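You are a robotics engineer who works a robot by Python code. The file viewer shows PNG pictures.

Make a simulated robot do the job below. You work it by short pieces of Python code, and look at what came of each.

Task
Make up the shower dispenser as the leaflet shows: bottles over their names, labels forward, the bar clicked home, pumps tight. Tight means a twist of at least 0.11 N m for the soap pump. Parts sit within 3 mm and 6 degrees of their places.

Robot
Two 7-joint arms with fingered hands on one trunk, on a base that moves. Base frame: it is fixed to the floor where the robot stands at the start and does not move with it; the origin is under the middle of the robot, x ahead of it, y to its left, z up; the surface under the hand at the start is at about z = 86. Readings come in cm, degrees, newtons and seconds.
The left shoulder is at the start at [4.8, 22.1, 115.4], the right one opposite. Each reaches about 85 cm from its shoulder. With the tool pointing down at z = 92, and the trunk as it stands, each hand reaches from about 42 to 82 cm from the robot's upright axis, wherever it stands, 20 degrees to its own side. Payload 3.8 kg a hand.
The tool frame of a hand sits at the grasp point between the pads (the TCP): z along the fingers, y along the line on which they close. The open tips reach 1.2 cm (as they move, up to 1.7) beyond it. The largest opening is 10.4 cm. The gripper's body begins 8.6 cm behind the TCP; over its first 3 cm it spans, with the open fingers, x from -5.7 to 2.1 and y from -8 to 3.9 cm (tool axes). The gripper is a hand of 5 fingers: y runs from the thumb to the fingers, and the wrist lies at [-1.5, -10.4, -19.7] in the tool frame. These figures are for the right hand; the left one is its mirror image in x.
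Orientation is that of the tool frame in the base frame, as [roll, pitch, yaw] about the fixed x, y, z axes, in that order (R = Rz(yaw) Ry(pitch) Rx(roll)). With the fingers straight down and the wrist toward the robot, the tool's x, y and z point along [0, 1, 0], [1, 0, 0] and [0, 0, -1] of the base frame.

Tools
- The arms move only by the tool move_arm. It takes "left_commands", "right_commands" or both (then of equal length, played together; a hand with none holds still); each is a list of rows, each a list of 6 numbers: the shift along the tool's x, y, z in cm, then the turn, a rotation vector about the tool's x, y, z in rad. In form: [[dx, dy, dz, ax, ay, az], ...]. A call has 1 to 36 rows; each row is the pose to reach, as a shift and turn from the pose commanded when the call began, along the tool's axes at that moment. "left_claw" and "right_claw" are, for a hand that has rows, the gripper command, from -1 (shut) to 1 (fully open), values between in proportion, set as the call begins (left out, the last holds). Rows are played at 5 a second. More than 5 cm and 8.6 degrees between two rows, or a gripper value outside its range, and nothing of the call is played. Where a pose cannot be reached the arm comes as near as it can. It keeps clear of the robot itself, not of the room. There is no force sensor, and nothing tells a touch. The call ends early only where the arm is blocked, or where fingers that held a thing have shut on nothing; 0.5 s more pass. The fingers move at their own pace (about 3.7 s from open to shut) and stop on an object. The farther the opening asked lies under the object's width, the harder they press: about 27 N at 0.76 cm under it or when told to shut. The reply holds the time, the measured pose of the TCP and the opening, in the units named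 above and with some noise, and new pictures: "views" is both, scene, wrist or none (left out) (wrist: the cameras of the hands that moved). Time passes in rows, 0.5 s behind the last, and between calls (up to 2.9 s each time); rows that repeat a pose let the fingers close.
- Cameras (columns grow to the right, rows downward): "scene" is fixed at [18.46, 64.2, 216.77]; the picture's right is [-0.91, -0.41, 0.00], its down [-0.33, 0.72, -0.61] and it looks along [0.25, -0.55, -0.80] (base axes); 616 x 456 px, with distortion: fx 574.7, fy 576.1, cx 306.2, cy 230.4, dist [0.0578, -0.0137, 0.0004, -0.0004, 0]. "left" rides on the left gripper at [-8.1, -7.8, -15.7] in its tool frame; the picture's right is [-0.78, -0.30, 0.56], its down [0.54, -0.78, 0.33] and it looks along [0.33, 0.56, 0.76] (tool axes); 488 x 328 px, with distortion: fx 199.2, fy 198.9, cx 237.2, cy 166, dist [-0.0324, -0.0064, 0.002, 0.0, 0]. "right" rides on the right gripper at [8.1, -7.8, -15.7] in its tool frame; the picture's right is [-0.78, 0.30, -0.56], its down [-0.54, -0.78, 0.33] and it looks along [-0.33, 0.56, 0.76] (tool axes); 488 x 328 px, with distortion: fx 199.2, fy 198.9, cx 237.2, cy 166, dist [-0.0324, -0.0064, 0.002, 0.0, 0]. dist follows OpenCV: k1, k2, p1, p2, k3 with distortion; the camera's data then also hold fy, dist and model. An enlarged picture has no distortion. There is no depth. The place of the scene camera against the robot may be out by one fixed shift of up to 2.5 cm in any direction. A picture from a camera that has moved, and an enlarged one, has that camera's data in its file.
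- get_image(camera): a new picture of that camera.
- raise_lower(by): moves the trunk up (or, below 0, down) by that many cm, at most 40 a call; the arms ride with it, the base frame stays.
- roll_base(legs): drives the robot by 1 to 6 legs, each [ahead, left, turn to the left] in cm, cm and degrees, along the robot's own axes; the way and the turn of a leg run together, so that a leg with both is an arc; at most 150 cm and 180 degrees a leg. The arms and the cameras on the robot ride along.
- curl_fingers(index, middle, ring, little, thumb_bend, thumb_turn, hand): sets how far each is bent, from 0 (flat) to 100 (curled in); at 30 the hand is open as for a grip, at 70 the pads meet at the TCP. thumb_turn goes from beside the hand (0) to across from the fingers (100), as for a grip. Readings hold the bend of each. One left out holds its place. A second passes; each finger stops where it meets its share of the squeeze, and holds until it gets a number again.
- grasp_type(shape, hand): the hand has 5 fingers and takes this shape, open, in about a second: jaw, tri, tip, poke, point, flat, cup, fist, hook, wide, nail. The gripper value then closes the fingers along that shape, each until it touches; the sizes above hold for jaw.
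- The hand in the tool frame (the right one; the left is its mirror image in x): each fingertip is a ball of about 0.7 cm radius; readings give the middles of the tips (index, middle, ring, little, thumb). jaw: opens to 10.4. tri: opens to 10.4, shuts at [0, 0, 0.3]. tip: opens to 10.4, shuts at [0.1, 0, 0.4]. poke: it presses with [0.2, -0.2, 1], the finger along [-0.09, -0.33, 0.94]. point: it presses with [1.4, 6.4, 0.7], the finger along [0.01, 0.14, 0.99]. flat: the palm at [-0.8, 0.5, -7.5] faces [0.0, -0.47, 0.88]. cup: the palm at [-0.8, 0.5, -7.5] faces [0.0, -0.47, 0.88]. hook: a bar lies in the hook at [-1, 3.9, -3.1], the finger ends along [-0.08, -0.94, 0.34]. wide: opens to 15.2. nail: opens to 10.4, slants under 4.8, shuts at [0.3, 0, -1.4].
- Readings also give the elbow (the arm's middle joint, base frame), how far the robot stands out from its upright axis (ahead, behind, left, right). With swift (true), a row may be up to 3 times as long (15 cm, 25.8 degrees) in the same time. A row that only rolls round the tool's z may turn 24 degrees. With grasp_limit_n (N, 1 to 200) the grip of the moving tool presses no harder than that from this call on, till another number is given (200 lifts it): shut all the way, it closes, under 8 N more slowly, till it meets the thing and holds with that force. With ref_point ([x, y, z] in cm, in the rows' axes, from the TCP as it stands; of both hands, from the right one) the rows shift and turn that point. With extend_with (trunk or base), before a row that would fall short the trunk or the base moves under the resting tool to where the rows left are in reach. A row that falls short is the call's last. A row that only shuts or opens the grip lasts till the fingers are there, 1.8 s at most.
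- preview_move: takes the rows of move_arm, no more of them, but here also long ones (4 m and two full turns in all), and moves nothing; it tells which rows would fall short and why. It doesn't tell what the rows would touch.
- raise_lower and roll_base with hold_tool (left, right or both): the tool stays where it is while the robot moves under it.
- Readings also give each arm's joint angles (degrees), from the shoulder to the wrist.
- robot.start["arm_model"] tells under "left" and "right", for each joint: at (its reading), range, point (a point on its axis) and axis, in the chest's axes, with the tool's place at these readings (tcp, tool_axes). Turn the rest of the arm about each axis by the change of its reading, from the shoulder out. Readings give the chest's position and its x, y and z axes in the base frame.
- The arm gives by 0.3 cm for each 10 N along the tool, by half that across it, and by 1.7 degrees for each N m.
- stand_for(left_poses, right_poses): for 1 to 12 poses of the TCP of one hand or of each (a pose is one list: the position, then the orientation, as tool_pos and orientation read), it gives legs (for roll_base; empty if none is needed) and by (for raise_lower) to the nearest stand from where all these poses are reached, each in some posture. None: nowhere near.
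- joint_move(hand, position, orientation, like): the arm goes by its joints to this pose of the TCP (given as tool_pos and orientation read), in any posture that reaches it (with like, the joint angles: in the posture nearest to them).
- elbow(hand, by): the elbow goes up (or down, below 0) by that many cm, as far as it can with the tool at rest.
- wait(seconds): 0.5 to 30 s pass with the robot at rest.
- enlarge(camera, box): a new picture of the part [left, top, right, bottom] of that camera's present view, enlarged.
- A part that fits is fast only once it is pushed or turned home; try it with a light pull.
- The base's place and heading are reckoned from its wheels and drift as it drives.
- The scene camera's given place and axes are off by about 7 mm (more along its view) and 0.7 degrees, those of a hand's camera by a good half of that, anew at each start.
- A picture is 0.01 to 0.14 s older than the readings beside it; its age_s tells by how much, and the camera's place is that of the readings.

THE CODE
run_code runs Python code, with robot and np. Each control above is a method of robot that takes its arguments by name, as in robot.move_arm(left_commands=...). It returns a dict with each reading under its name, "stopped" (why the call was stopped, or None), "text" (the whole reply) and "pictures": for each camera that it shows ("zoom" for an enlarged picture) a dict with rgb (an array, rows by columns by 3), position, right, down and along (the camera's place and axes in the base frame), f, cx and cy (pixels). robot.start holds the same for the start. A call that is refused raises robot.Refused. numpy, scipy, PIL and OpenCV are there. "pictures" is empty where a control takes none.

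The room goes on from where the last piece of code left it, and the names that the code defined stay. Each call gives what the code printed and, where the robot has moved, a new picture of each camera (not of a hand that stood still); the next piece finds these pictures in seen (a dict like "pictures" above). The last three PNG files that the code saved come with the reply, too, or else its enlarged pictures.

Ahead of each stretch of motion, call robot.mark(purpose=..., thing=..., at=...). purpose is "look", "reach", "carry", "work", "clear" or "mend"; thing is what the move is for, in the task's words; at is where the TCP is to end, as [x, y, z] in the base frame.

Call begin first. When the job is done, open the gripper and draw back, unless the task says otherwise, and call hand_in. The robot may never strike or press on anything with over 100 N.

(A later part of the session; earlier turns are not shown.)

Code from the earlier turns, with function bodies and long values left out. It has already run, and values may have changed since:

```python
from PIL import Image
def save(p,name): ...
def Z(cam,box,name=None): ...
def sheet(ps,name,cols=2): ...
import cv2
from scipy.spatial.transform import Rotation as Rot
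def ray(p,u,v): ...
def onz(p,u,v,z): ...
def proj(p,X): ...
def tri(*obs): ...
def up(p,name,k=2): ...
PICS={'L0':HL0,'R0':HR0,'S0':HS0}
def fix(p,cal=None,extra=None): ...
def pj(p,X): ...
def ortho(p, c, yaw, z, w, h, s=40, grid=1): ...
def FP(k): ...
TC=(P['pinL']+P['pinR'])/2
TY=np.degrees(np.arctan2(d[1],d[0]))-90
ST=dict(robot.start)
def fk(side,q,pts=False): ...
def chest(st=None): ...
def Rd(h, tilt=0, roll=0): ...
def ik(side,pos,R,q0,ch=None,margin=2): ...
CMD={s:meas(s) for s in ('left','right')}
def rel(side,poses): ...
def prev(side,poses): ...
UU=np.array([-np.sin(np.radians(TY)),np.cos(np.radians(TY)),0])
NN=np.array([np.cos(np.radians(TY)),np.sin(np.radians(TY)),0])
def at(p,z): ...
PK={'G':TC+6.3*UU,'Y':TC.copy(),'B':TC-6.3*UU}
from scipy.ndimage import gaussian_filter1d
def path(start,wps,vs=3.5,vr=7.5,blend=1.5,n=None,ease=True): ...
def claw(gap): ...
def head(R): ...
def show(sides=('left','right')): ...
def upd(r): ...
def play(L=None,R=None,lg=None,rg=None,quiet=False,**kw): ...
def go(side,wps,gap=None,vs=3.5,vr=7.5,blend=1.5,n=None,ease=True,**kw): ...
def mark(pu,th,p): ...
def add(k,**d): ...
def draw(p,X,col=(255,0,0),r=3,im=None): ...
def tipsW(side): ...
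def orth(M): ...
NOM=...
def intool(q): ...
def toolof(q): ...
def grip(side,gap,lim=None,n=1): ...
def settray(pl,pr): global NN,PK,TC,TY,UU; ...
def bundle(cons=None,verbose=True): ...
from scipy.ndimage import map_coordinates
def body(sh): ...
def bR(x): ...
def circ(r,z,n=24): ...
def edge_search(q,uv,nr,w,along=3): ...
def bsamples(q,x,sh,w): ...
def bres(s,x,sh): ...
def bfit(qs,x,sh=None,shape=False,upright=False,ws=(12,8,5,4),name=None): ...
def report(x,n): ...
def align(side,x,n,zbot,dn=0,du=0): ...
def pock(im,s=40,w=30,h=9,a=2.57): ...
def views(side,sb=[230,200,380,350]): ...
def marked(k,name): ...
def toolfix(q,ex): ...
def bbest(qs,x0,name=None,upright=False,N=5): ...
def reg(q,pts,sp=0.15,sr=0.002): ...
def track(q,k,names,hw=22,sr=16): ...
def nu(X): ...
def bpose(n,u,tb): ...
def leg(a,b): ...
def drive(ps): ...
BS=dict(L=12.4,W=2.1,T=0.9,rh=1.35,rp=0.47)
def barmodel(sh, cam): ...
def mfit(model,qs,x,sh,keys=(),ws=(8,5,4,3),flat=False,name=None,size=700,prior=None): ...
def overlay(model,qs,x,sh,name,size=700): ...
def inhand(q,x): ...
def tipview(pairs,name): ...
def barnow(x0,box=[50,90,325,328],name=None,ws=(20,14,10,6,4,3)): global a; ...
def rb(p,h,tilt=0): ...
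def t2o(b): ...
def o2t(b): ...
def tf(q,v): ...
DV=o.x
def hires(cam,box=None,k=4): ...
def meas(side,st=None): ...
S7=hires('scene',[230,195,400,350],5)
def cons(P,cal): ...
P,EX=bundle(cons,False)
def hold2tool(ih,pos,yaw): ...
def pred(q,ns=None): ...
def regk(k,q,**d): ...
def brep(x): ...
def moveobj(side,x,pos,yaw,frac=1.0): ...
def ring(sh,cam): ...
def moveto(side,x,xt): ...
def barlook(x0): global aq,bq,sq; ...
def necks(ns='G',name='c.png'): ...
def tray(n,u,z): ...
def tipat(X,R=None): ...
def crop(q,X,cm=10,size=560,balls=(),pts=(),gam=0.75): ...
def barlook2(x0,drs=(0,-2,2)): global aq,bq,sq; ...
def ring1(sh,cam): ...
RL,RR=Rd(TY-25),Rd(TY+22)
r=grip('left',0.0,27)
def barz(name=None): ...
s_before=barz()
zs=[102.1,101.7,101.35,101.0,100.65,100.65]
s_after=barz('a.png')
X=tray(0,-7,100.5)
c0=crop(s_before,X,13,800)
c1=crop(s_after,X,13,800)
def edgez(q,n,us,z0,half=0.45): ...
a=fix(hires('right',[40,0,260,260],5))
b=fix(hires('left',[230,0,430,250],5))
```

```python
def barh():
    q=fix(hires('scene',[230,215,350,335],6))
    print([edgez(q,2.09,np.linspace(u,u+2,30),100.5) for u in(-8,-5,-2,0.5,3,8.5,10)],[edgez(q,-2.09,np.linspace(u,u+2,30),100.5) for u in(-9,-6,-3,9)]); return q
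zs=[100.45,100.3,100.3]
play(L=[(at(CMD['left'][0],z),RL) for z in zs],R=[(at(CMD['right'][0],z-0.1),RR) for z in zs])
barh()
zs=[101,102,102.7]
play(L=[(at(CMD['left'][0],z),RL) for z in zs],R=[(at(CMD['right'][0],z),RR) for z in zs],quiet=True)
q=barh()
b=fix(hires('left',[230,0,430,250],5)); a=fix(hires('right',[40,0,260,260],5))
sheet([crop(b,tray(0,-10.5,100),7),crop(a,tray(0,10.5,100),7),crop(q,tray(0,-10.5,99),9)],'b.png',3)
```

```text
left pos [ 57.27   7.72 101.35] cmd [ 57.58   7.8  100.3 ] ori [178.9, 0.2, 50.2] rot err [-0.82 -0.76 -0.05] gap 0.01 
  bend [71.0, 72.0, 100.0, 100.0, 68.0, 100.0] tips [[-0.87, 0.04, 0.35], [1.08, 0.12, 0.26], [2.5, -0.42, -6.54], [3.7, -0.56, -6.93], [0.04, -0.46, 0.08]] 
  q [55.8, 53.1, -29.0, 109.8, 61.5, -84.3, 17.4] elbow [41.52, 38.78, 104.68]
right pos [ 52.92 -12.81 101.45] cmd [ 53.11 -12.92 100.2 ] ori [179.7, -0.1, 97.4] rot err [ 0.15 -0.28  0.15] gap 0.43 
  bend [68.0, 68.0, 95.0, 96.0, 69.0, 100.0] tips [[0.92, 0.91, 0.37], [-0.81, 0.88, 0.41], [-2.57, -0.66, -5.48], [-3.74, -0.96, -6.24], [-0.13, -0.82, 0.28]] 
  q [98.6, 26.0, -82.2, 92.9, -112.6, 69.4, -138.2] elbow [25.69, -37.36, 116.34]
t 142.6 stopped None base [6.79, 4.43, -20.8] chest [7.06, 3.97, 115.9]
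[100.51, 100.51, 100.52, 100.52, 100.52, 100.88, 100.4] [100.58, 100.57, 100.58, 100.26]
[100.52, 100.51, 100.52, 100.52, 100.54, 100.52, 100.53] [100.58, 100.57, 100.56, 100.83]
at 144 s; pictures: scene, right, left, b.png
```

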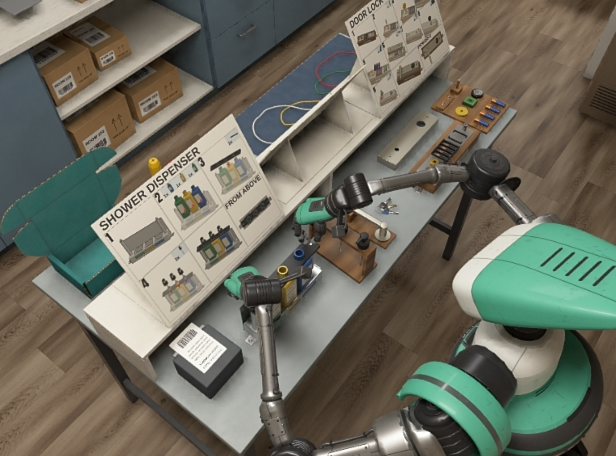

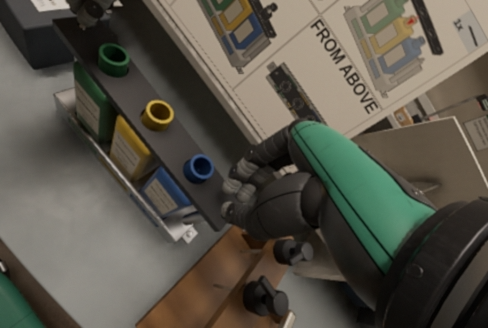

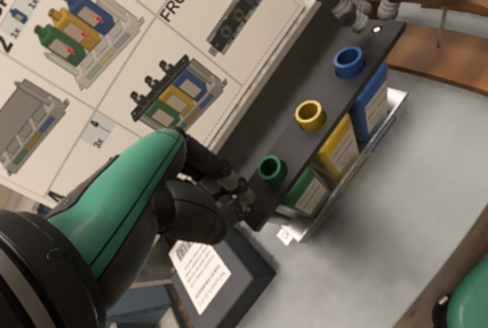

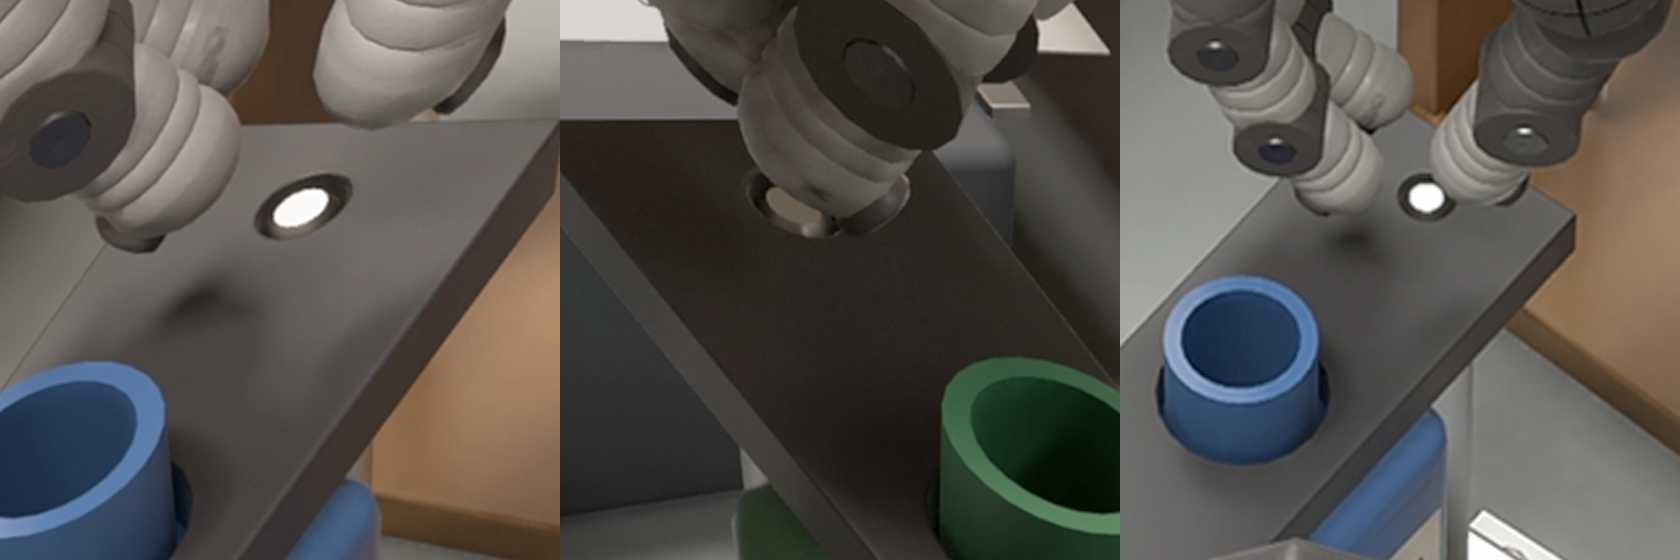

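```python
obsR=(np.array([36,-42,114.]),Rd(22,22))
p,R=CMD['right']; pl,Rl=CMD['left']
Rp=path(CMD['right'],[(at(p,107)+[-1,-1,0],R),([44,-28,112],Rd(15,8)),obsR],n=16,blend=2)
Lp=[(at(pl,z),Rl) for z in(103.3,104,104.5)]+path((at(pl,104.5),Rl),[(tray(0,3.2,104.5),Rd(TY,-1)),(tray(0,3.2,100.55),Rd(TY,-1))],n=13,blend=1.0)
t=robot.preview_move(left_commands=rel('left',Lp),right_commands=rel('right',Rp))['text']; print(t.split('\n')[0])
if t.startswith('every'):
    mark('work','bar',tray(0,3.2,100.6))
    play(L=Lp,R=Rp,lg=5.6,rg=4.4)
    a=fix(hires('right',[0,0,330,260],3)); b=fix(hires('left',[160,90,380,300],4)); save(a,'a.png'); save(b,'b.png')
    print([nu(X-at(TC,0)).round(2) for X in tipsW('left')[[0,1,4]]])
```

```text
right hand would fall short: row 12, 13, 14, 15, 16 (row 12: joint 7 at its end (1 is at the shoulder); short by 0.7 cm and 1.0 degrees; another posture of the arm reaches the last pose; with extend_with the robot looks for a place from which the rows are in reach)
at 144 s; pictures: scene
```

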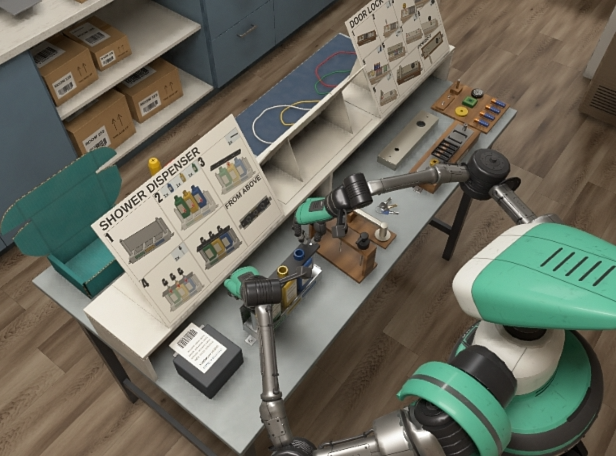

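```python
Dv=Rot.from_euler('z',DV[2],degrees=True).as_matrix()
def toodo(p,R): return Dv.T@(np.array(p)-[50+DV[0],DV[1],0])+[50,0,0],Dv.T@R
def camof(side,p,R):
    t,Rm=NOM[side]; M=R@Rm; return dict(position=np.array(p)+R@t,right=M[:,0],down=M[:,1],along=M[:,2],f=199.2,cx=237.2,cy=166)
T=np.array([at(PK['G'],106),at(PK['G'],100),at(PK['B'],106),P['P1'],P['P3']])
res=[]
for pos in([34,-40,112],[36,-44,114],[32,-38,108]):
  for h in(-10,0,10,20):
    for tilt in(0,12,24):
      for roll in(0,15,30):
        R=Rd(h,tilt,roll); c=camof('right',pos,R); uv=pj(c,T)
        if uv[:,0].min()>25 and uv[:,1].min()>25 and uv[:,0].max()<225:
            q,e=ik('right',*toodo(pos,R),np.array(ST['right_joint angles']),margin=8)
            if e<0.05: print(pos,h,tilt,roll,q.round(),c['position'].round(),uv.round().tolist())
```

```text
[34, -40, 112] 0 0 30 [  61.   81.  -28.  105.  -66.   75. -164.] [ 26. -41. 130.] [[63.0, 49.0], [79.0, 77.0], [109.0, 71.0], [137.0, 152.0], [191.0, 109.0]]
[34, -40, 112] 0 12 30 [ 148.   95. -119.  115.  -66.   58. -164.] [ 23. -40. 128.] [[41.0, 79.0], [56.0, 106.0], [92.0, 98.0], [122.0, 173.0], [176.0, 131.0]]
[32, -38, 108] 0 0 30 [  34.   47.   15.  114.  -94.  102. -159.] [ 24. -39. 126.] [[67.0, 25.0], [84.0, 57.0], [117.0, 47.0], [148.0, 131.0], [204.0, 89.0]]
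[32, -38, 108] 0 12 30 [ 131.  101. -108.  123.  -69.   53. -164.] [ 21. -38. 124.] [[48.0, 56.0], [63.0, 86.0], [101.0, 75.0], [134.0, 150.0], [188.0, 111.0]]
at 144 s; pictures: none, as the robot has not moved
```

```python
for obsR in((np.array([34,-41,113.]),Rd(-3,3,28)),(np.array([33,-39,112.]),Rd(-6,3,28)),(np.array([32,-38,112.]),Rd(-10,3,30))):
    Rp=path(CMD['right'],[(at(p,107)+[-1,-1,0],CMD['right'][1]),([44,-28,112],Rd(2,0,12)),obsR],n=16,blend=2)
    t=robot.preview_move(left_commands=rel('left',Lp),right_commands=rel('right',Rp))['text']; print(t.split('\n')[0],pj(camof('right',*obsR),T).round().tolist())
    if t.startswith('every'): break
if t.startswith('every'):
    mark('work','bar',tray(0,3.2,100.6))
    play(L=Lp,R=Rp,lg=5.6,rg=4.4)
    a=fix(hires('right',[0,0,330,260],3)); b=fix(hires('left',[160,90,380,300],4)); save(a,'a.png'); save(b,'b.png')
    print([nu(X-at(TC,0)).round(2) for X in tipsW('left')[[0,1,4]]])
```

```text
every row is in reach [[35.0, 56.0], [54.0, 84.0], [88.0, 79.0], [121.0, 160.0], [175.0, 115.0]]
left pos [ 55.98   0.63 100.55] cmd [ 55.93   0.59 100.55] ori [-179.3, -0.1, 75.1] rot err [ 0.04 -0.31 -0.15] gap 5.59 
  bend [49.0, 49.0, 95.0, 96.0, 49.0, 100.0] tips [[-0.99, 3.5, 0.4], [0.81, 3.49, 0.37], [2.5, -0.72, -5.55], [3.7, -0.84, -6.18], [-0.01, -3.56, 0.23]] 
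  q [65.5, 39.5, -42.9, 110.9, 41.3, -100.1, 50.7] elbow [44.55, 31.54, 104.66]
right pos [ 34.06 -40.94 113.13] cmd [ 34. -41. 113.] ori [177.1, -28.0, 84.0] rot err [0.   0.09 0.02] gap 4.31 
  bend [54.0, 53.0, 95.0, 96.0, 54.0, 100.0] tips [[0.82, 2.93, 0.38], [-0.9, 2.96, 0.37], [-2.57, -0.66, -5.48], [-3.74, -0.96, -6.24], [-0.03, -3.01, 0.35]] 
  q [91.0, 87.1, -59.7, 107.5, -65.4, 68.4, -162.5] elbow [-2.78, -46.82, 116.27]
t 147.5 stopped None base [6.81, 4.43, -20.8] chest [7.57, 3.85, 115.87]
[array([  3.53,   2.25, 100.11]), array([  3.53,   4.05, 100.14]), array([ -3.52,   3.25, 100.36])]
at 148 s; pictures: scene, right, left, a.png, b.png
```

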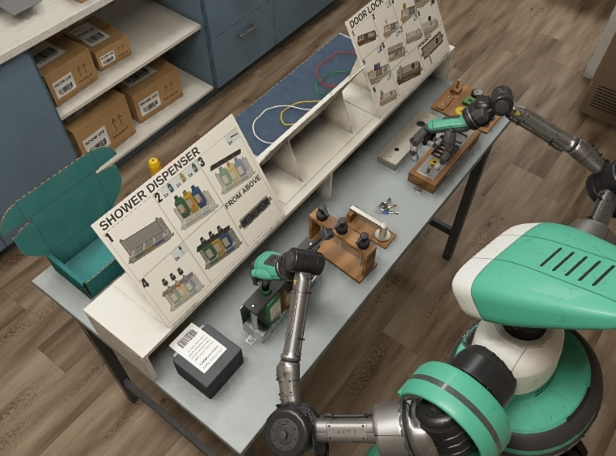

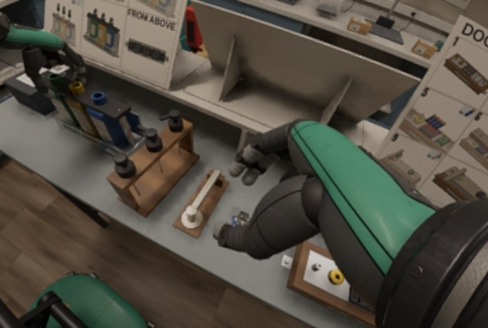

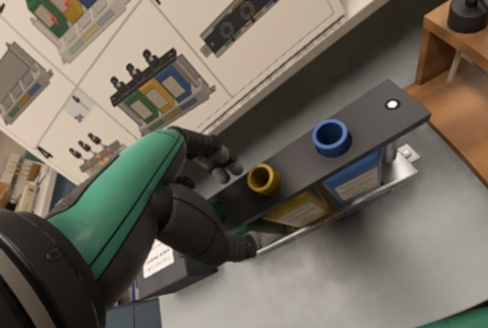

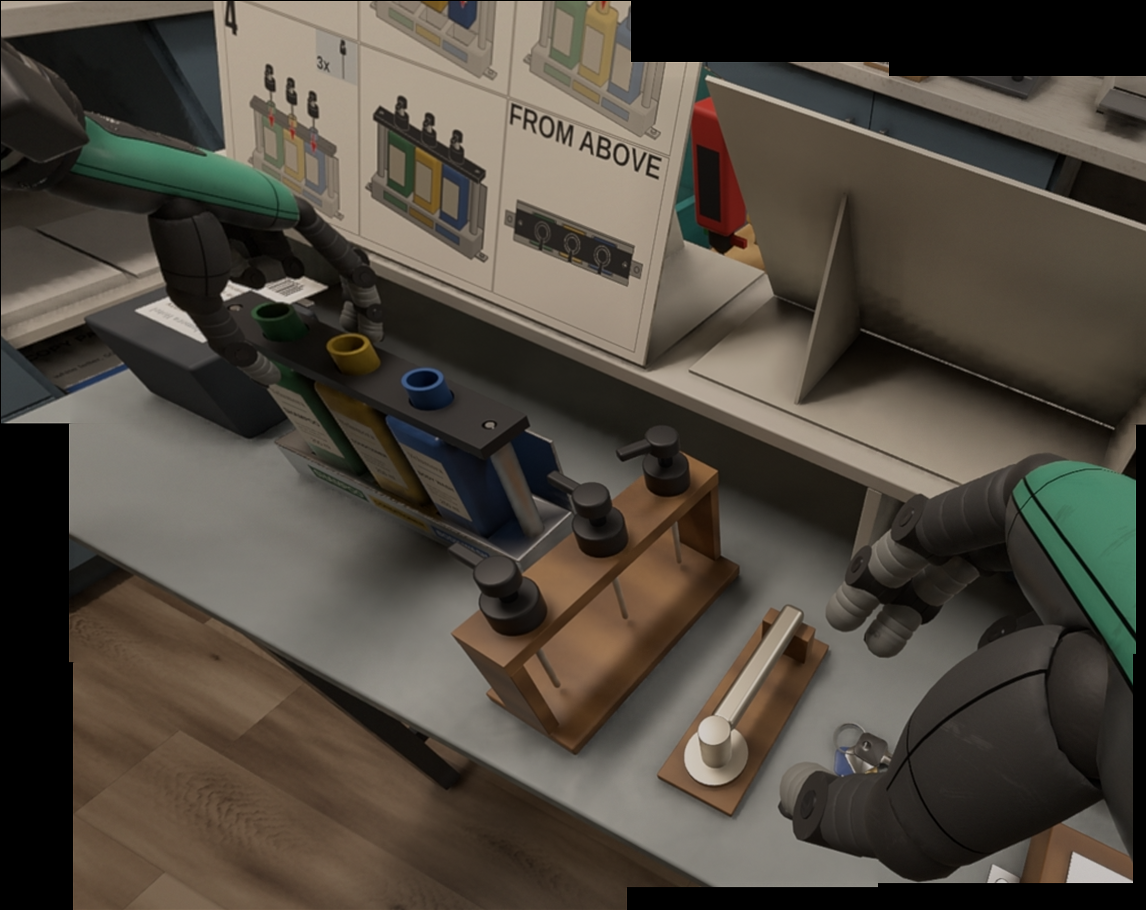

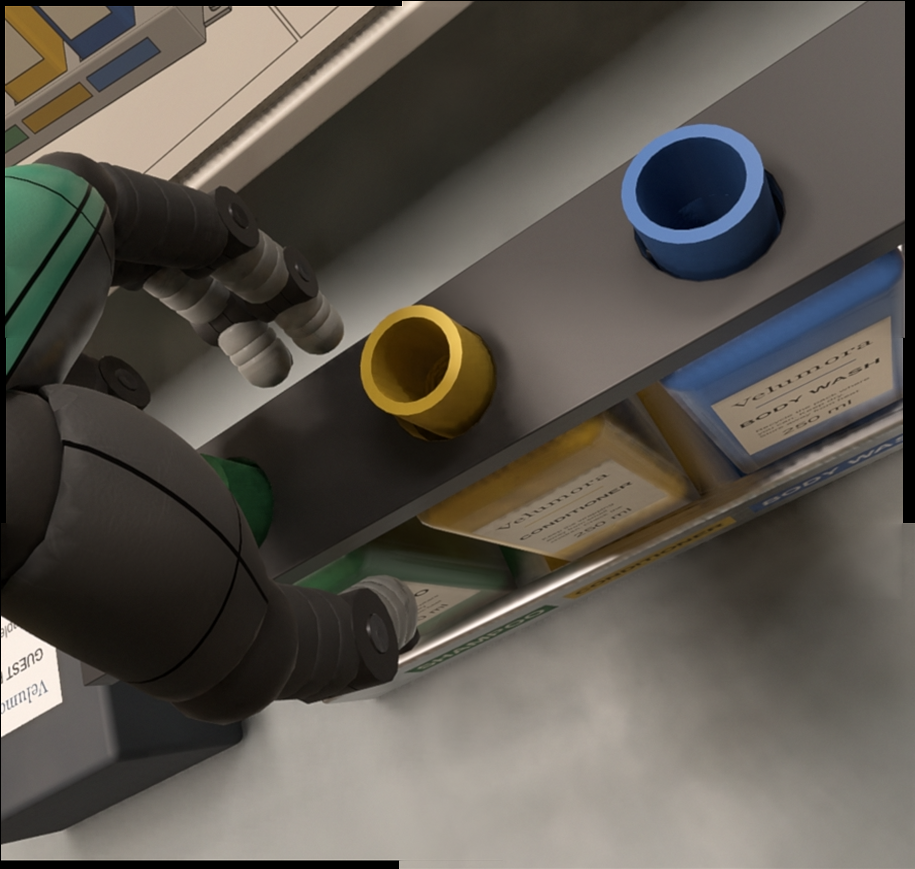

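```python
barh()
p,R=CMD['left']
play(L=[(at(p,100.35),R)]*7,lg=0,grasp_limit_n=6)
play(L=[(at(p,z),R) for z in(100.6,100.85)])
q=barh()
b=fix(hires('left',[200,60,450,280],4)); save(b,'b.png')
```

```text
[100.69, 100.91, 100.16, 100.66, 100.65, 100.53, 100.53] [100.83, 100.55, 100.08, 100.58]
left pos [ 55.76   0.55 100.37] cmd [ 55.93   0.59 100.35] ori [-179.3, -0.1, 75.1] rot err [ 0.04 -0.31 -0.15] gap 3.88 
  bend [53.0, 53.0, 99.0, 100.0, 57.0, 100.0] tips [[-0.83, 2.86, 0.38], [0.82, 2.9, 0.36], [2.41, -0.7, -6.05], [3.61, -0.89, -6.63], [-0.03, -2.43, 0.33]] 
  q [65.3, 39.5, -43.0, 110.8, 41.1, -99.9, 50.7] elbow [45.03, 31.78, 104.28]
t 149.4 stopped None base [6.81, 4.43, -20.8] chest [7.54, 3.85, 115.87]
left pos [ 55.86   0.49 100.55] cmd [ 55.93   0.59 100.85] ori [-179.1, -0.1, 75.1] rot err [ 0.08 -0.12 -0.15] gap 3.86 
  bend [53.0, 53.0, 100.0, 100.0, 57.0, 100.0] tips [[-0.87, 2.86, 0.39], [0.89, 2.88, 0.42], [2.53, -0.59, -6.46], [3.66, -0.66, -7.04], [0.05, -2.46, 0.32]] 
  q [65.7, 39.3, -42.9, 110.6, 41.4, -100.4, 50.5] elbow [45.2, 31.42, 104.71]
t 150.4 stopped None base [6.81, 4.43, -20.8] chest [7.6, 3.85, 115.87]
[100.91, 100.13, 100.84, 100.14, 100.11, 100.54, 100.54] [100.39, 100.25, 100.55, 100.58]
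at 150 s; pictures: scene, left, b.png
```

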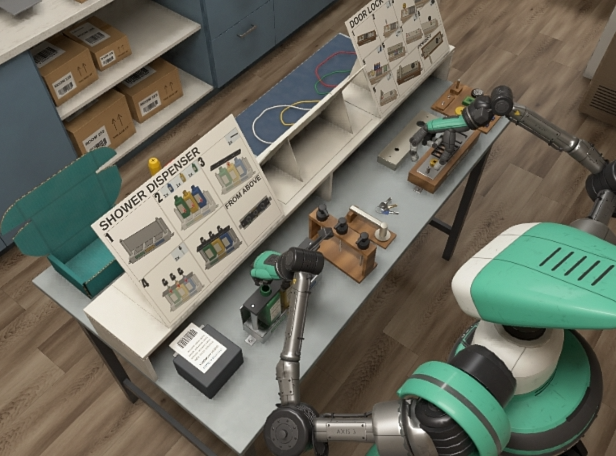

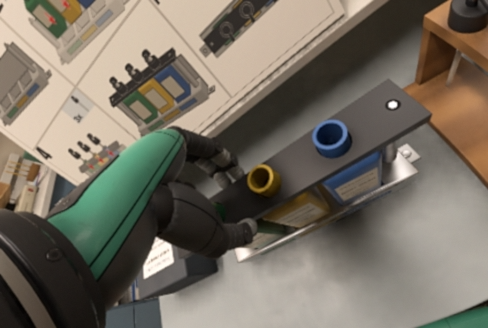

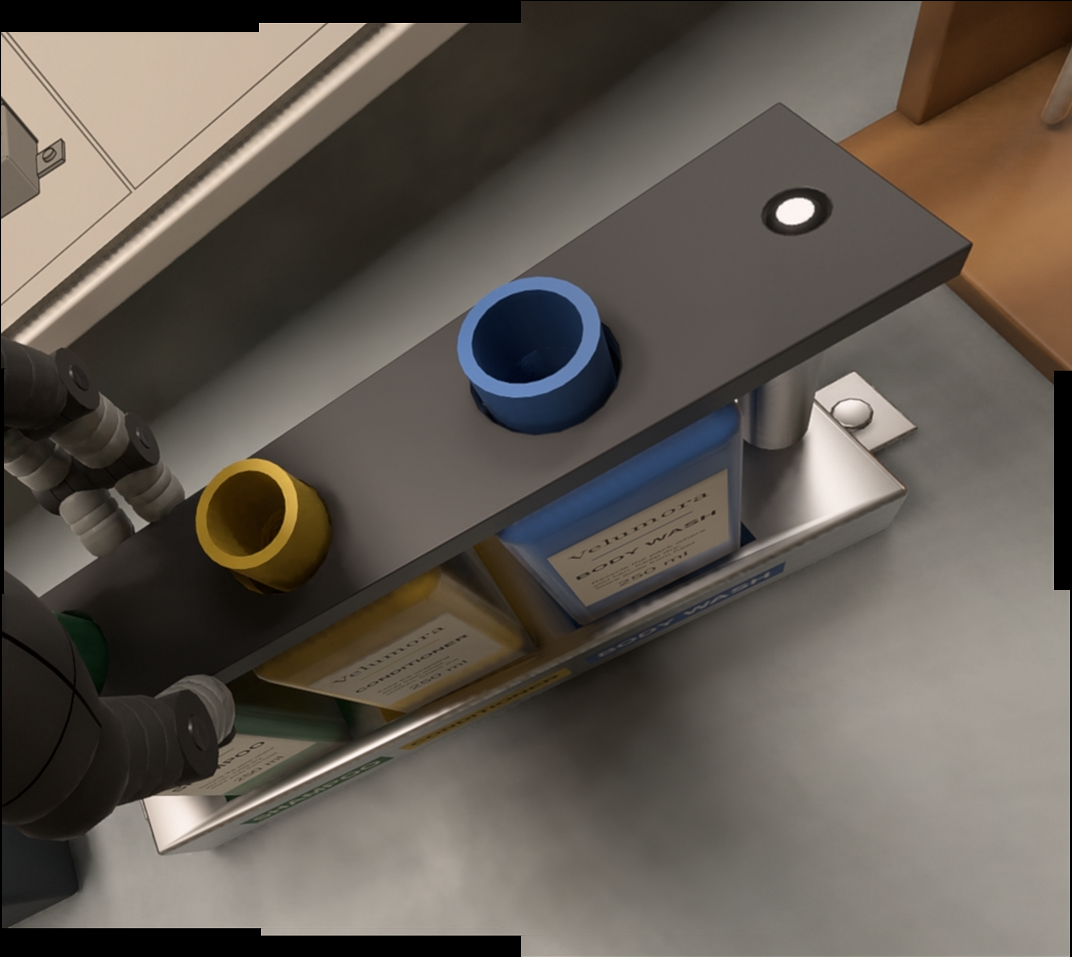

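```python
PS=dict(rh=1.15,hh=1.2,rc=1.75,zc=2.6,zb=4.4,ls=3.4,ws=0.4,zs=0.15,ts=0.7,lt=14.0,rt=0.22)
def pumpmodel(sh,cam,tube=False):
    # origin: top of the head; x along the spout
    X=[];Tn=[]; a0=np.arctan2(cam[1],cam[0])
    def arc(r,z,lo,hi,n):
        for a in a0+np.radians(np.linspace(lo,hi,n)): X.append([r*np.cos(a),r*np.sin(a),z]);Tn.append([-np.sin(a),np.cos(a),0])
    arc(sh['rh'],-0.08,95,265,14); arc(sh['rh'],-sh['hh'],-80,80,10); arc(sh['rc'],-sh['zb'],-85,85,22); arc(sh['rc'],-sh['zc'],-135,135,26)
    for s in(-1,1):
        a=a0+s*np.pi/2
        for r,z0,z1,n in((sh['rh'],0.25,sh['hh']-.15,3),(sh['rc'],sh['zc']+.2,sh['zb']-.2,5))+(((sh['rt'],7.5,13.5,14),) if tube else ()):
            for z in np.linspace(z0,z1,n): X.append([r*np.cos(a),r*np.sin(a),-z]);Tn.append([0,0,1])
        near=cam[1]*s>0
        for x in np.linspace(1.5,sh['ls']-.25,9): X.append([x,s*sh['ws'],-sh['zs']-(sh['ts'] if near else 0)]);Tn.append([1,0,0])
    for y in(-.15,0,.15): X.append([sh['ls'],y,-sh['zs']-(sh['ts'] if cam[0]>3 else 0)]);Tn.append([0,1,0])
    return np.array(X),np.array(Tn,float)
def bright(q):
    o=dict(q); o.pop('fl',None); o['rgb']=(255*(q['rgb']/255.)**0.7).astype(np.uint8); return o
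sp={n:tri((FP('R0'),*u),(FP('L3'),*v))[0] for n,u,v in(('P1',(436,807),(1175,728)),('P2',(619,679),(858,470)),('P3',(731,651),(803,326)))}
XP={}
qs=[bright(FP(k)) for k in('L3','R0','L7','R7')]+[bright(fix(S7))]
for n in('P2','P1','P3'):
    d=sp[n]-P[n]; print(n,d,np.degrees(np.arctan2(d[1],d[0])))
    qq=qs if n!='P1' else qs[:3]+qs[4:]
    XP[n],sh=mfit(pumpmodel,qq,[*P[n],np.degrees(np.arctan2(d[1],d[0])),0,0],PS,keys=['rh','hh','rc','zc','zb','ls','ws','zs','ts'] if n=='P2' else [],flat=True,name={'P2':'a.png','P1':'b.png','P3':'c.png'}[n],size=450,ws=(8,6,4,3))
    if n=='P2': PS=sh
```

```text
P2 [ 0.9   2.91 -0.33] 72.84033783509555
fit [ 48.46 -23.01 101.81  73.81  -0.     0.  ] {'rh': 1.06, 'hh': 1.16, 'rc': 1.57, 'zc': 2.5, 'zb': 4.28, 'ls': 3.16, 'ws': 0.37, 'zs': 0.17, 'ts': 0.49} med 0.45
P1 [ 0.94  2.89 -0.54] 71.99489411094886
fit [ 41.6  -21.04 101.82  73.34   0.     0.  ] {} med 0.45
P3 [-2.31  1.91 -0.27] 140.45446096724808
fit [ 55.   -24.76 101.82 141.09  -0.     0.  ] {} med 0.48
at 150 s; pictures: a.png, b.png, c.png
```

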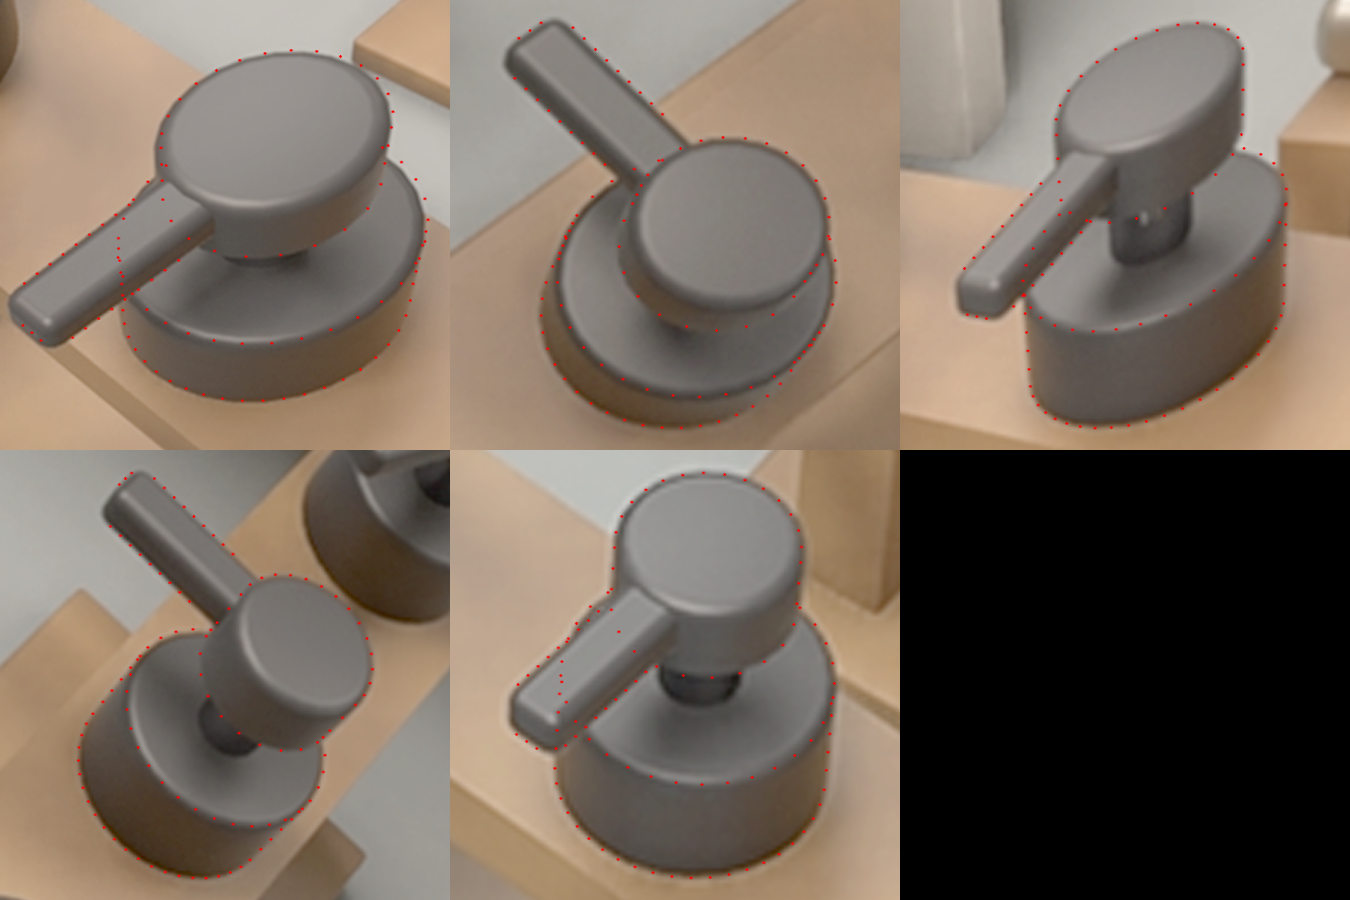

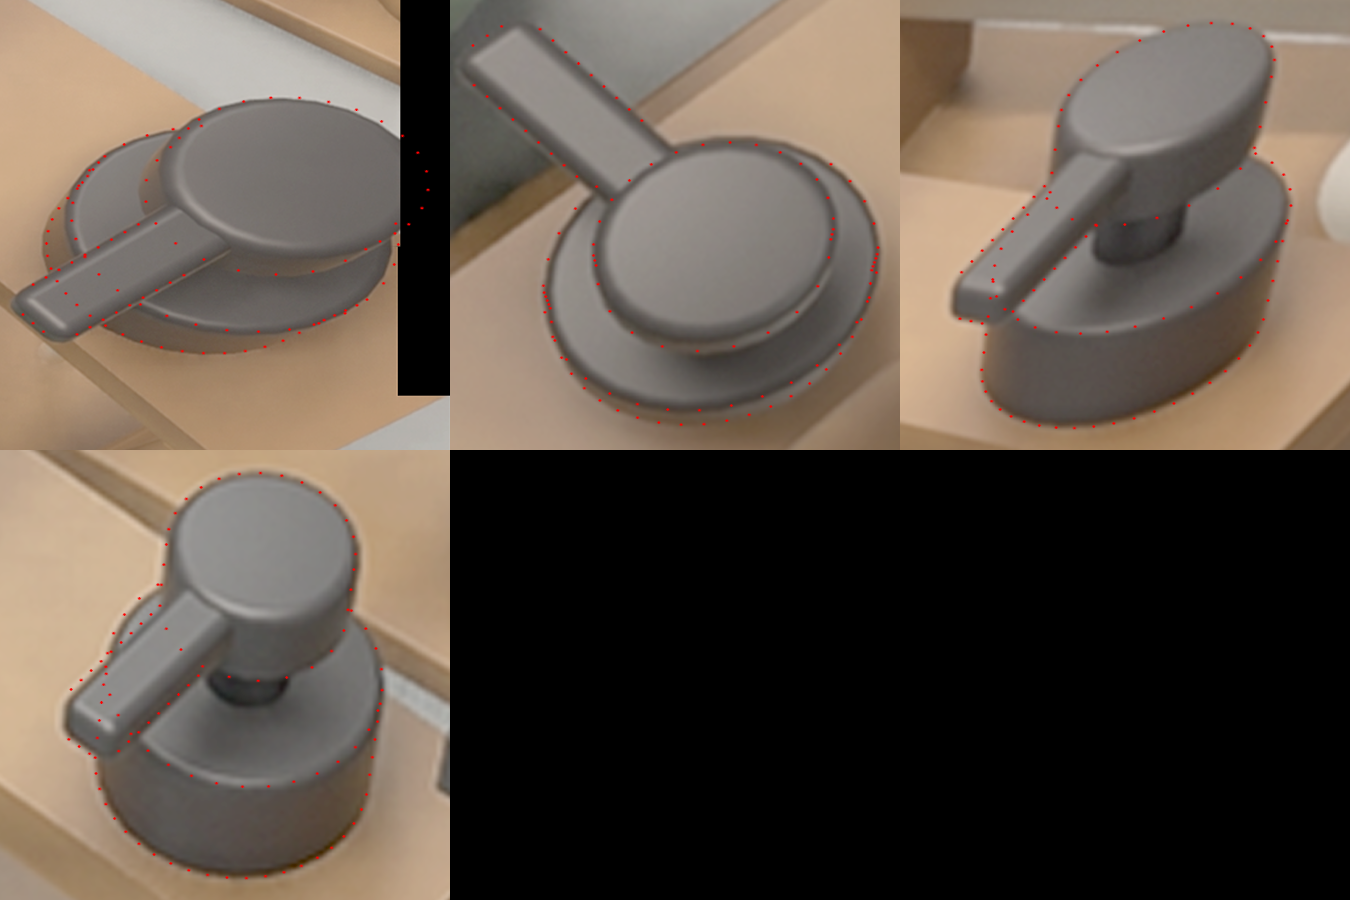

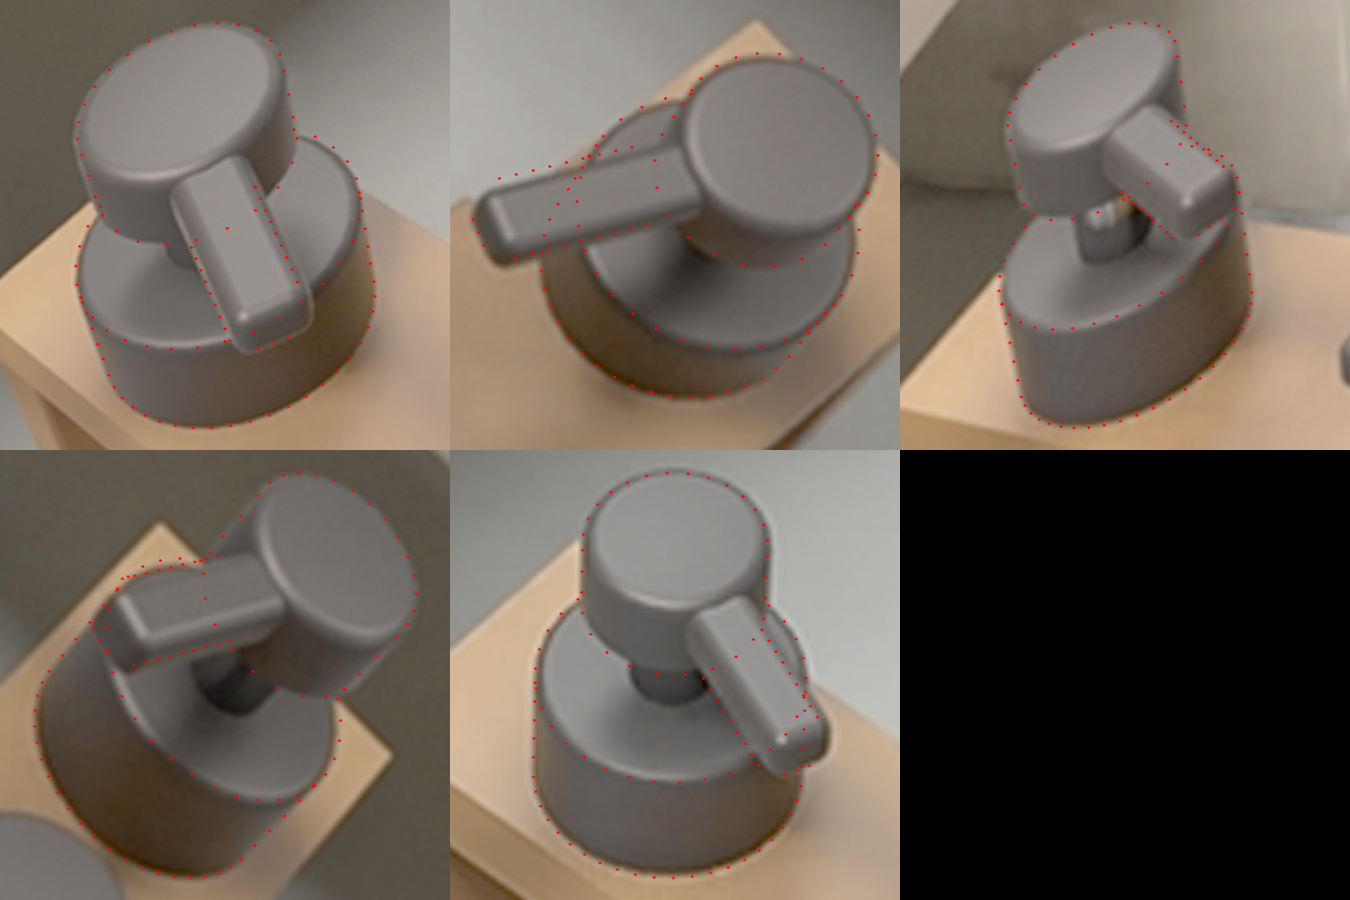

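```python
p3,R3_=toolfix(PICS['L3'],EX['L3'])
for nm,u,v in(('DIP',(370,615),(429,182)),('PIP',(303,545),(457,137)),('thumbIP',(395,825),(233,192))):
    X,e=tri((FP('L3'),*u),(FP('R3'),*v)); print(nm,R3_.T@(X-p3),e)
def planeview(q,o,ex,ey,w,h,s=50,grid=1):
    W,H=int(w*s),int(h*s); yy,xx=np.mgrid[0:H,0:W]
    X=o+((xx-W/2)/s)[...,None]*ex+((H/2-yy)/s)[...,None]*ey
    uv=pj(q,X.reshape(-1,3)).reshape(H,W,2).astype(np.float32); im=cv2.remap(q['rgb'],uv[...,0],uv[...,1],cv2.INTER_CUBIC); im=(255*(im/255.)**0.7).astype(np.uint8)
    for i in range(-int(w/2),int(w/2)+1):
        for j in range(-int(h/2),int(h/2)+1): cv2.circle(im,(int(W/2+i*s),int(H/2+j*s)),2 if i*j==0 else 1,(255,0,0) if i*j==0 else (0,255,255),-1)
    return im
R9=hires('right',[0,0,250,250],4); save(R9,'b.png'); pred(R9)
p,R=meas('left'); Image.fromarray(planeview(fix(R9),p,R[:,1],-R[:,2],18,16)).save('a.png')
```

```text
DIP [-1.78  2.06 -1.37] [0.0, 0.0]
PIP [-1.99  2.87 -3.76] [0.02, 0.02]
thumbIP [-1.06 -2.88 -2.12] [0.04, 0.04]
{'pinL': (310, 412), 'pinR': (650, 569), 'scrL': (419, 591), 'scrR': (753, 754), 'bpL': (389, 433), 'bpR': (732, 590), 'trFR': (688, 751), 'trFL': (365, 591), 'P1': (655, 764), 'P3': (879, 583), 'hand': (949, 975), 'lf3': (842, 471), 'lf2': (655, 391), 'lf1': (478, 316), 'lf0': (312, 246), 'ring': (1128, 983), 'hb': (971, 1086), 'shelf': (917, 496), 'lab1': (175, 414), 'lab2': (266, 457), 'lab3': (435, 385), 'rk': (888, 703), 'P2': (783, 661), 'rk2': (900, 602), 'rk3': (674, 894), 'nG': (360, 416), 'nY': (461, 461), 'nB': (560, 507), 't3': (911, 759), 't2': (833, 827), 't1': (745, 920)}
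at 150 s; pictures: b.png, a.png
```

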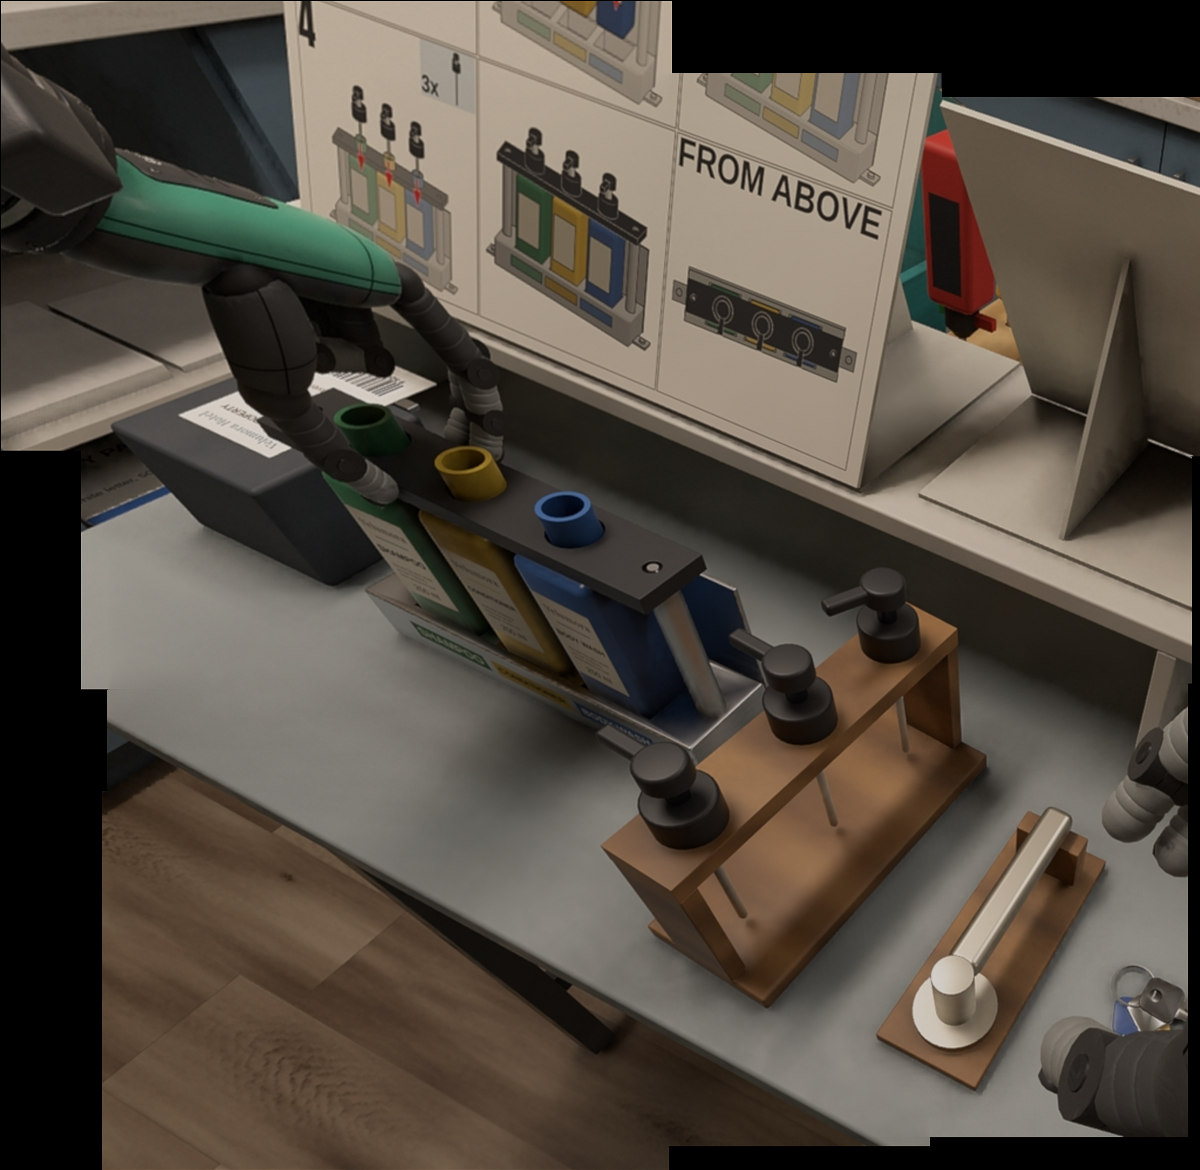

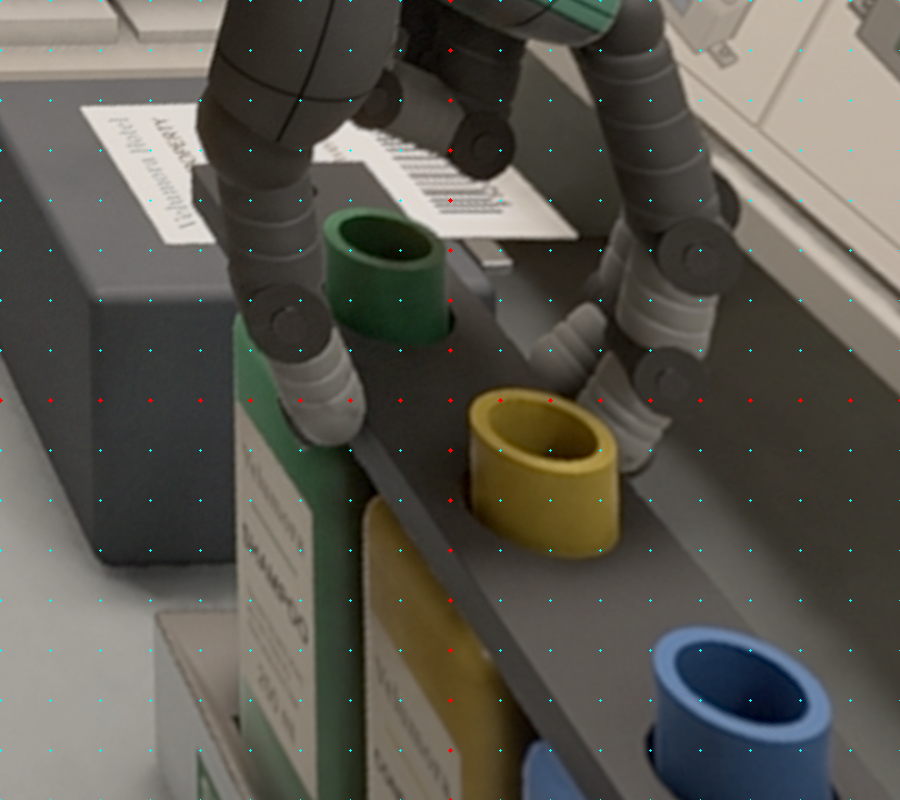

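```python
rq=regk('R9',R9,pinR=(653,567),bpR=(734,588),trFL=(368,589),lf3=(845,470),lf2=(657,389),lf1=(480,314),shelf=(919,496),lab1=(178,414),lab2=(270,456),lab3=(437,383),hand=(952,974),hb=(976,1086),P2=(787,660),P3=(883,582))
mark('clear','bar',tray(0,3.2,105))
p,R=CMD['left']; play(L=[(at(p,100.55),R)]*4,lg=5.2,quiet=True)
def Rp_(h): return Rd(h,-1.2)
h1=XP['P1'][3]-105; g1=at(XP['P1'],98.9)+0.1*Rd(h1)[:,1]
mark('reach','pump',g1)
go('left',[(at(p,106.5),R),(at(g1,106.5),Rp_(h1)),(at(g1,103.6),Rp_(h1))],vs=3)
def plook(x0,side='left',box=[200,140,330,260],name='a.png',ws=(14,10,6,4,3),flat=True):
    b=hires('left',box,5); x,_=mfit(pumpmodel,[bright(fix(b))],x0,PS,ws=ws,flat=flat,name=name,size=600,prior=np.array([.1,.1,.05,3,10,10])); return b,x
b,xp=plook(XP['P1']); print(toolof(b)[0],xp[:3]-toolof(b)[0])
```

```text
reg [-0.15  0.01  0.03] [-0.06 -0.04 -0.01] res [-0.2  0.4  0.8  0.6 -0.4  0.9  0.2 -0.5  0.5  0.3  0.3  0.2  1.  -1.   0.1 -0.8 -1.4  0.1  0.8  0.7  0.4 -0.3 -1.3 -0.5 -0.1  0.1 -1.1 -0.1]
left pos [ 41.64 -21.01 103.53] cmd [ 41.68 -21.09 103.6 ] ori [-179.1, -0.2, 55.6] rot err [ 0.01 -0.36  0.23] gap 5.15 
  bend [50.0, 50.0, 95.0, 96.0, 52.0, 100.0] tips [[-0.91, 3.23, 0.35], [0.89, 3.36, 0.4], [2.52, -0.7, -5.57], [3.61, -0.82, -6.19], [-0.03, -3.45, 0.24]] 
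  q [90.5, 13.2, -70.2, 102.1, 52.1, -96.0, 65.5] elbow [47.27, 16.66, 112.8]
t 155.2 stopped None base [6.81, 4.43, -20.8] chest [7.52, 3.93, 115.87]
fit [ 41.61 -21.02 101.78  73.69  -0.     0.  ] {} med 0.12
[ 41.75 -21.   103.42] [-0.14 -0.02 -1.64]
at 155 s; pictures: scene, left, a.png
```

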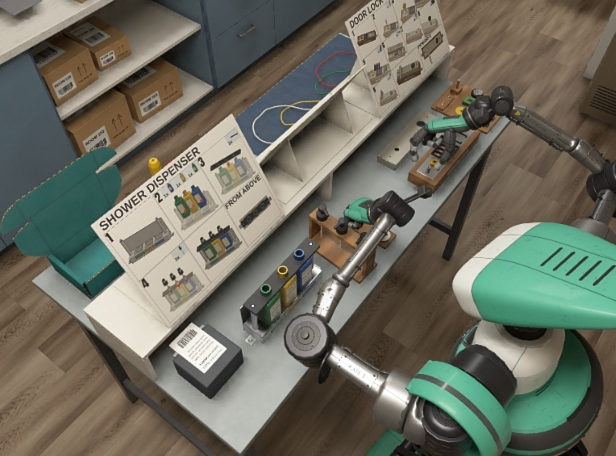

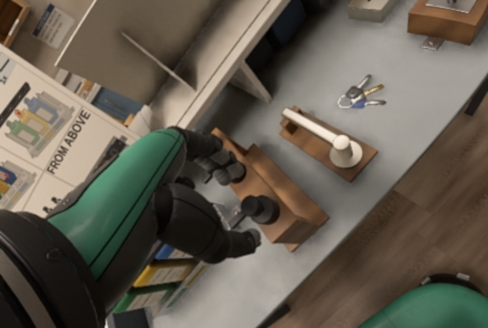

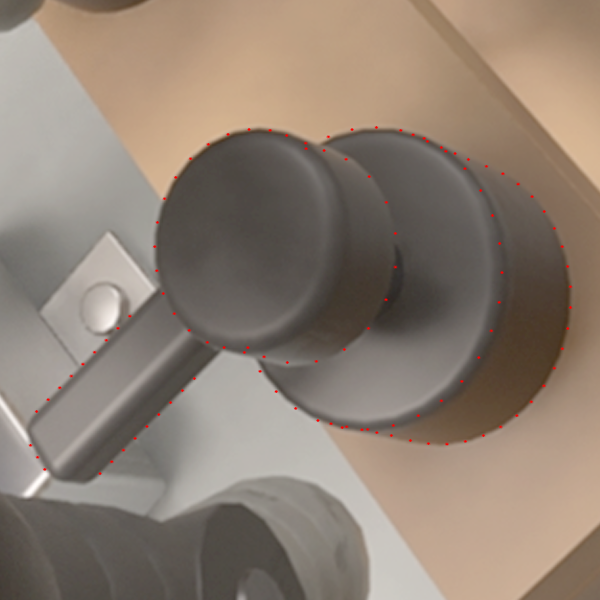

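```python
go('left',[(g1+[-0.03,0,0.05],Rp_(h1))],vs=2,gap=4.2,quiet=True)
grip('left',0,12)
b,xp=plook(XP['P1'],flat=False); IP=inhand(b,xp); print(IP[0])
for hs in(63,50):
    ws=[(at(g1,114.8),Rp_(h1)),(at(PK['G'],114.8),Rp_(hs)),(at(PK['G'],103),Rp_(hs))]+[(at(PK['G'],102.5),Rp_(hs-k*30)) for k in range(1,8)]
    print(hs,prev('left',ws).split('\n')[0])
q=np.array(ST['left_joint angles'])
for h in(-30,0,30,50,63,30,0,-30,-60,-90,-120,-140):
    q,e=ik('left',*toodo(at(PK['G'],102.5),Rp_(h)),q); cp,cR=chest(); el=cR@fk('left',q,True)[2][3]+cp; print(h,q.round(),round(e,2),el.round())
```

```text
left pos [ 41.6  -21.04  98.77] cmd [ 41.65 -21.09  98.95] ori [-179.1, -0.1, 55.6] rot err [-0.07 -0.31  0.23] gap 2.37 
  bend [61.0, 61.0, 99.0, 100.0, 61.0, 100.0] tips [[-0.89, 1.93, 0.41], [0.85, 1.91, 0.34], [2.39, -0.79, -6.12], [3.65, -0.7, -6.69], [0.02, -2.04, 0.26]] 
  q [86.0, 14.6, -73.6, 104.0, 47.7, -92.9, 67.2] elbow [47.26, 17.53, 110.45]
t 158.1 stopped None base [6.81, 4.43, -20.8] chest [7.54, 3.93, 115.87]
fit [ 41.6  -20.96 101.87  75.3   -1.31   1.52] {} med 0.54
[-0.05 -0.01 -2.93]
63 every row is in reach
50 every row is in reach
-30 [ 75.  54. -51. 110.  63. -84.  34.] 0.0 [ 44.  37. 110.]
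0 [  78.   47.  -54.  110.   48. -101.   65.] 0.0 [ 46.  34. 110.]
30 [  92.   41.  -72.  103.   52. -113.   96.] 0.0 [ 47.  31. 114.]
50 [ 109.   37.  -93.   95.   68. -113.  119.] 0.0 [ 48.  29. 120.]
63 [ 115.   32. -102.   89.   79. -113.  131.] 0.0 [ 47.  26. 123.]
30 [ 118.   42. -103.  103.   70.  -98.  105.] 0.0 [ 46.  32. 123.]
0 [ 118.   53. -102.  110.   68.  -81.   77.] 0.0 [ 44.  37. 122.]
-30 [115.  60. -99. 110.  78. -65.  41.] 0.0 [ 43.  40. 120.]
-60 [109.  61. -93. 101.  98. -60.  -2.] 0.0 [ 43.  40. 119.]
-90 [103.  55. -86.  87. 116. -71. -42.] 0.0 [ 45.  37. 117.]
-120 [101.  45. -82.  71. 123. -90. -73.] 0.0 [ 47.  32. 117.]
-140 [ 101.   36.  -82.   59.  124. -103.  -92.] 0.0 [ 48.  28. 117.]
at 158 s; pictures: scene, left, a.png
```

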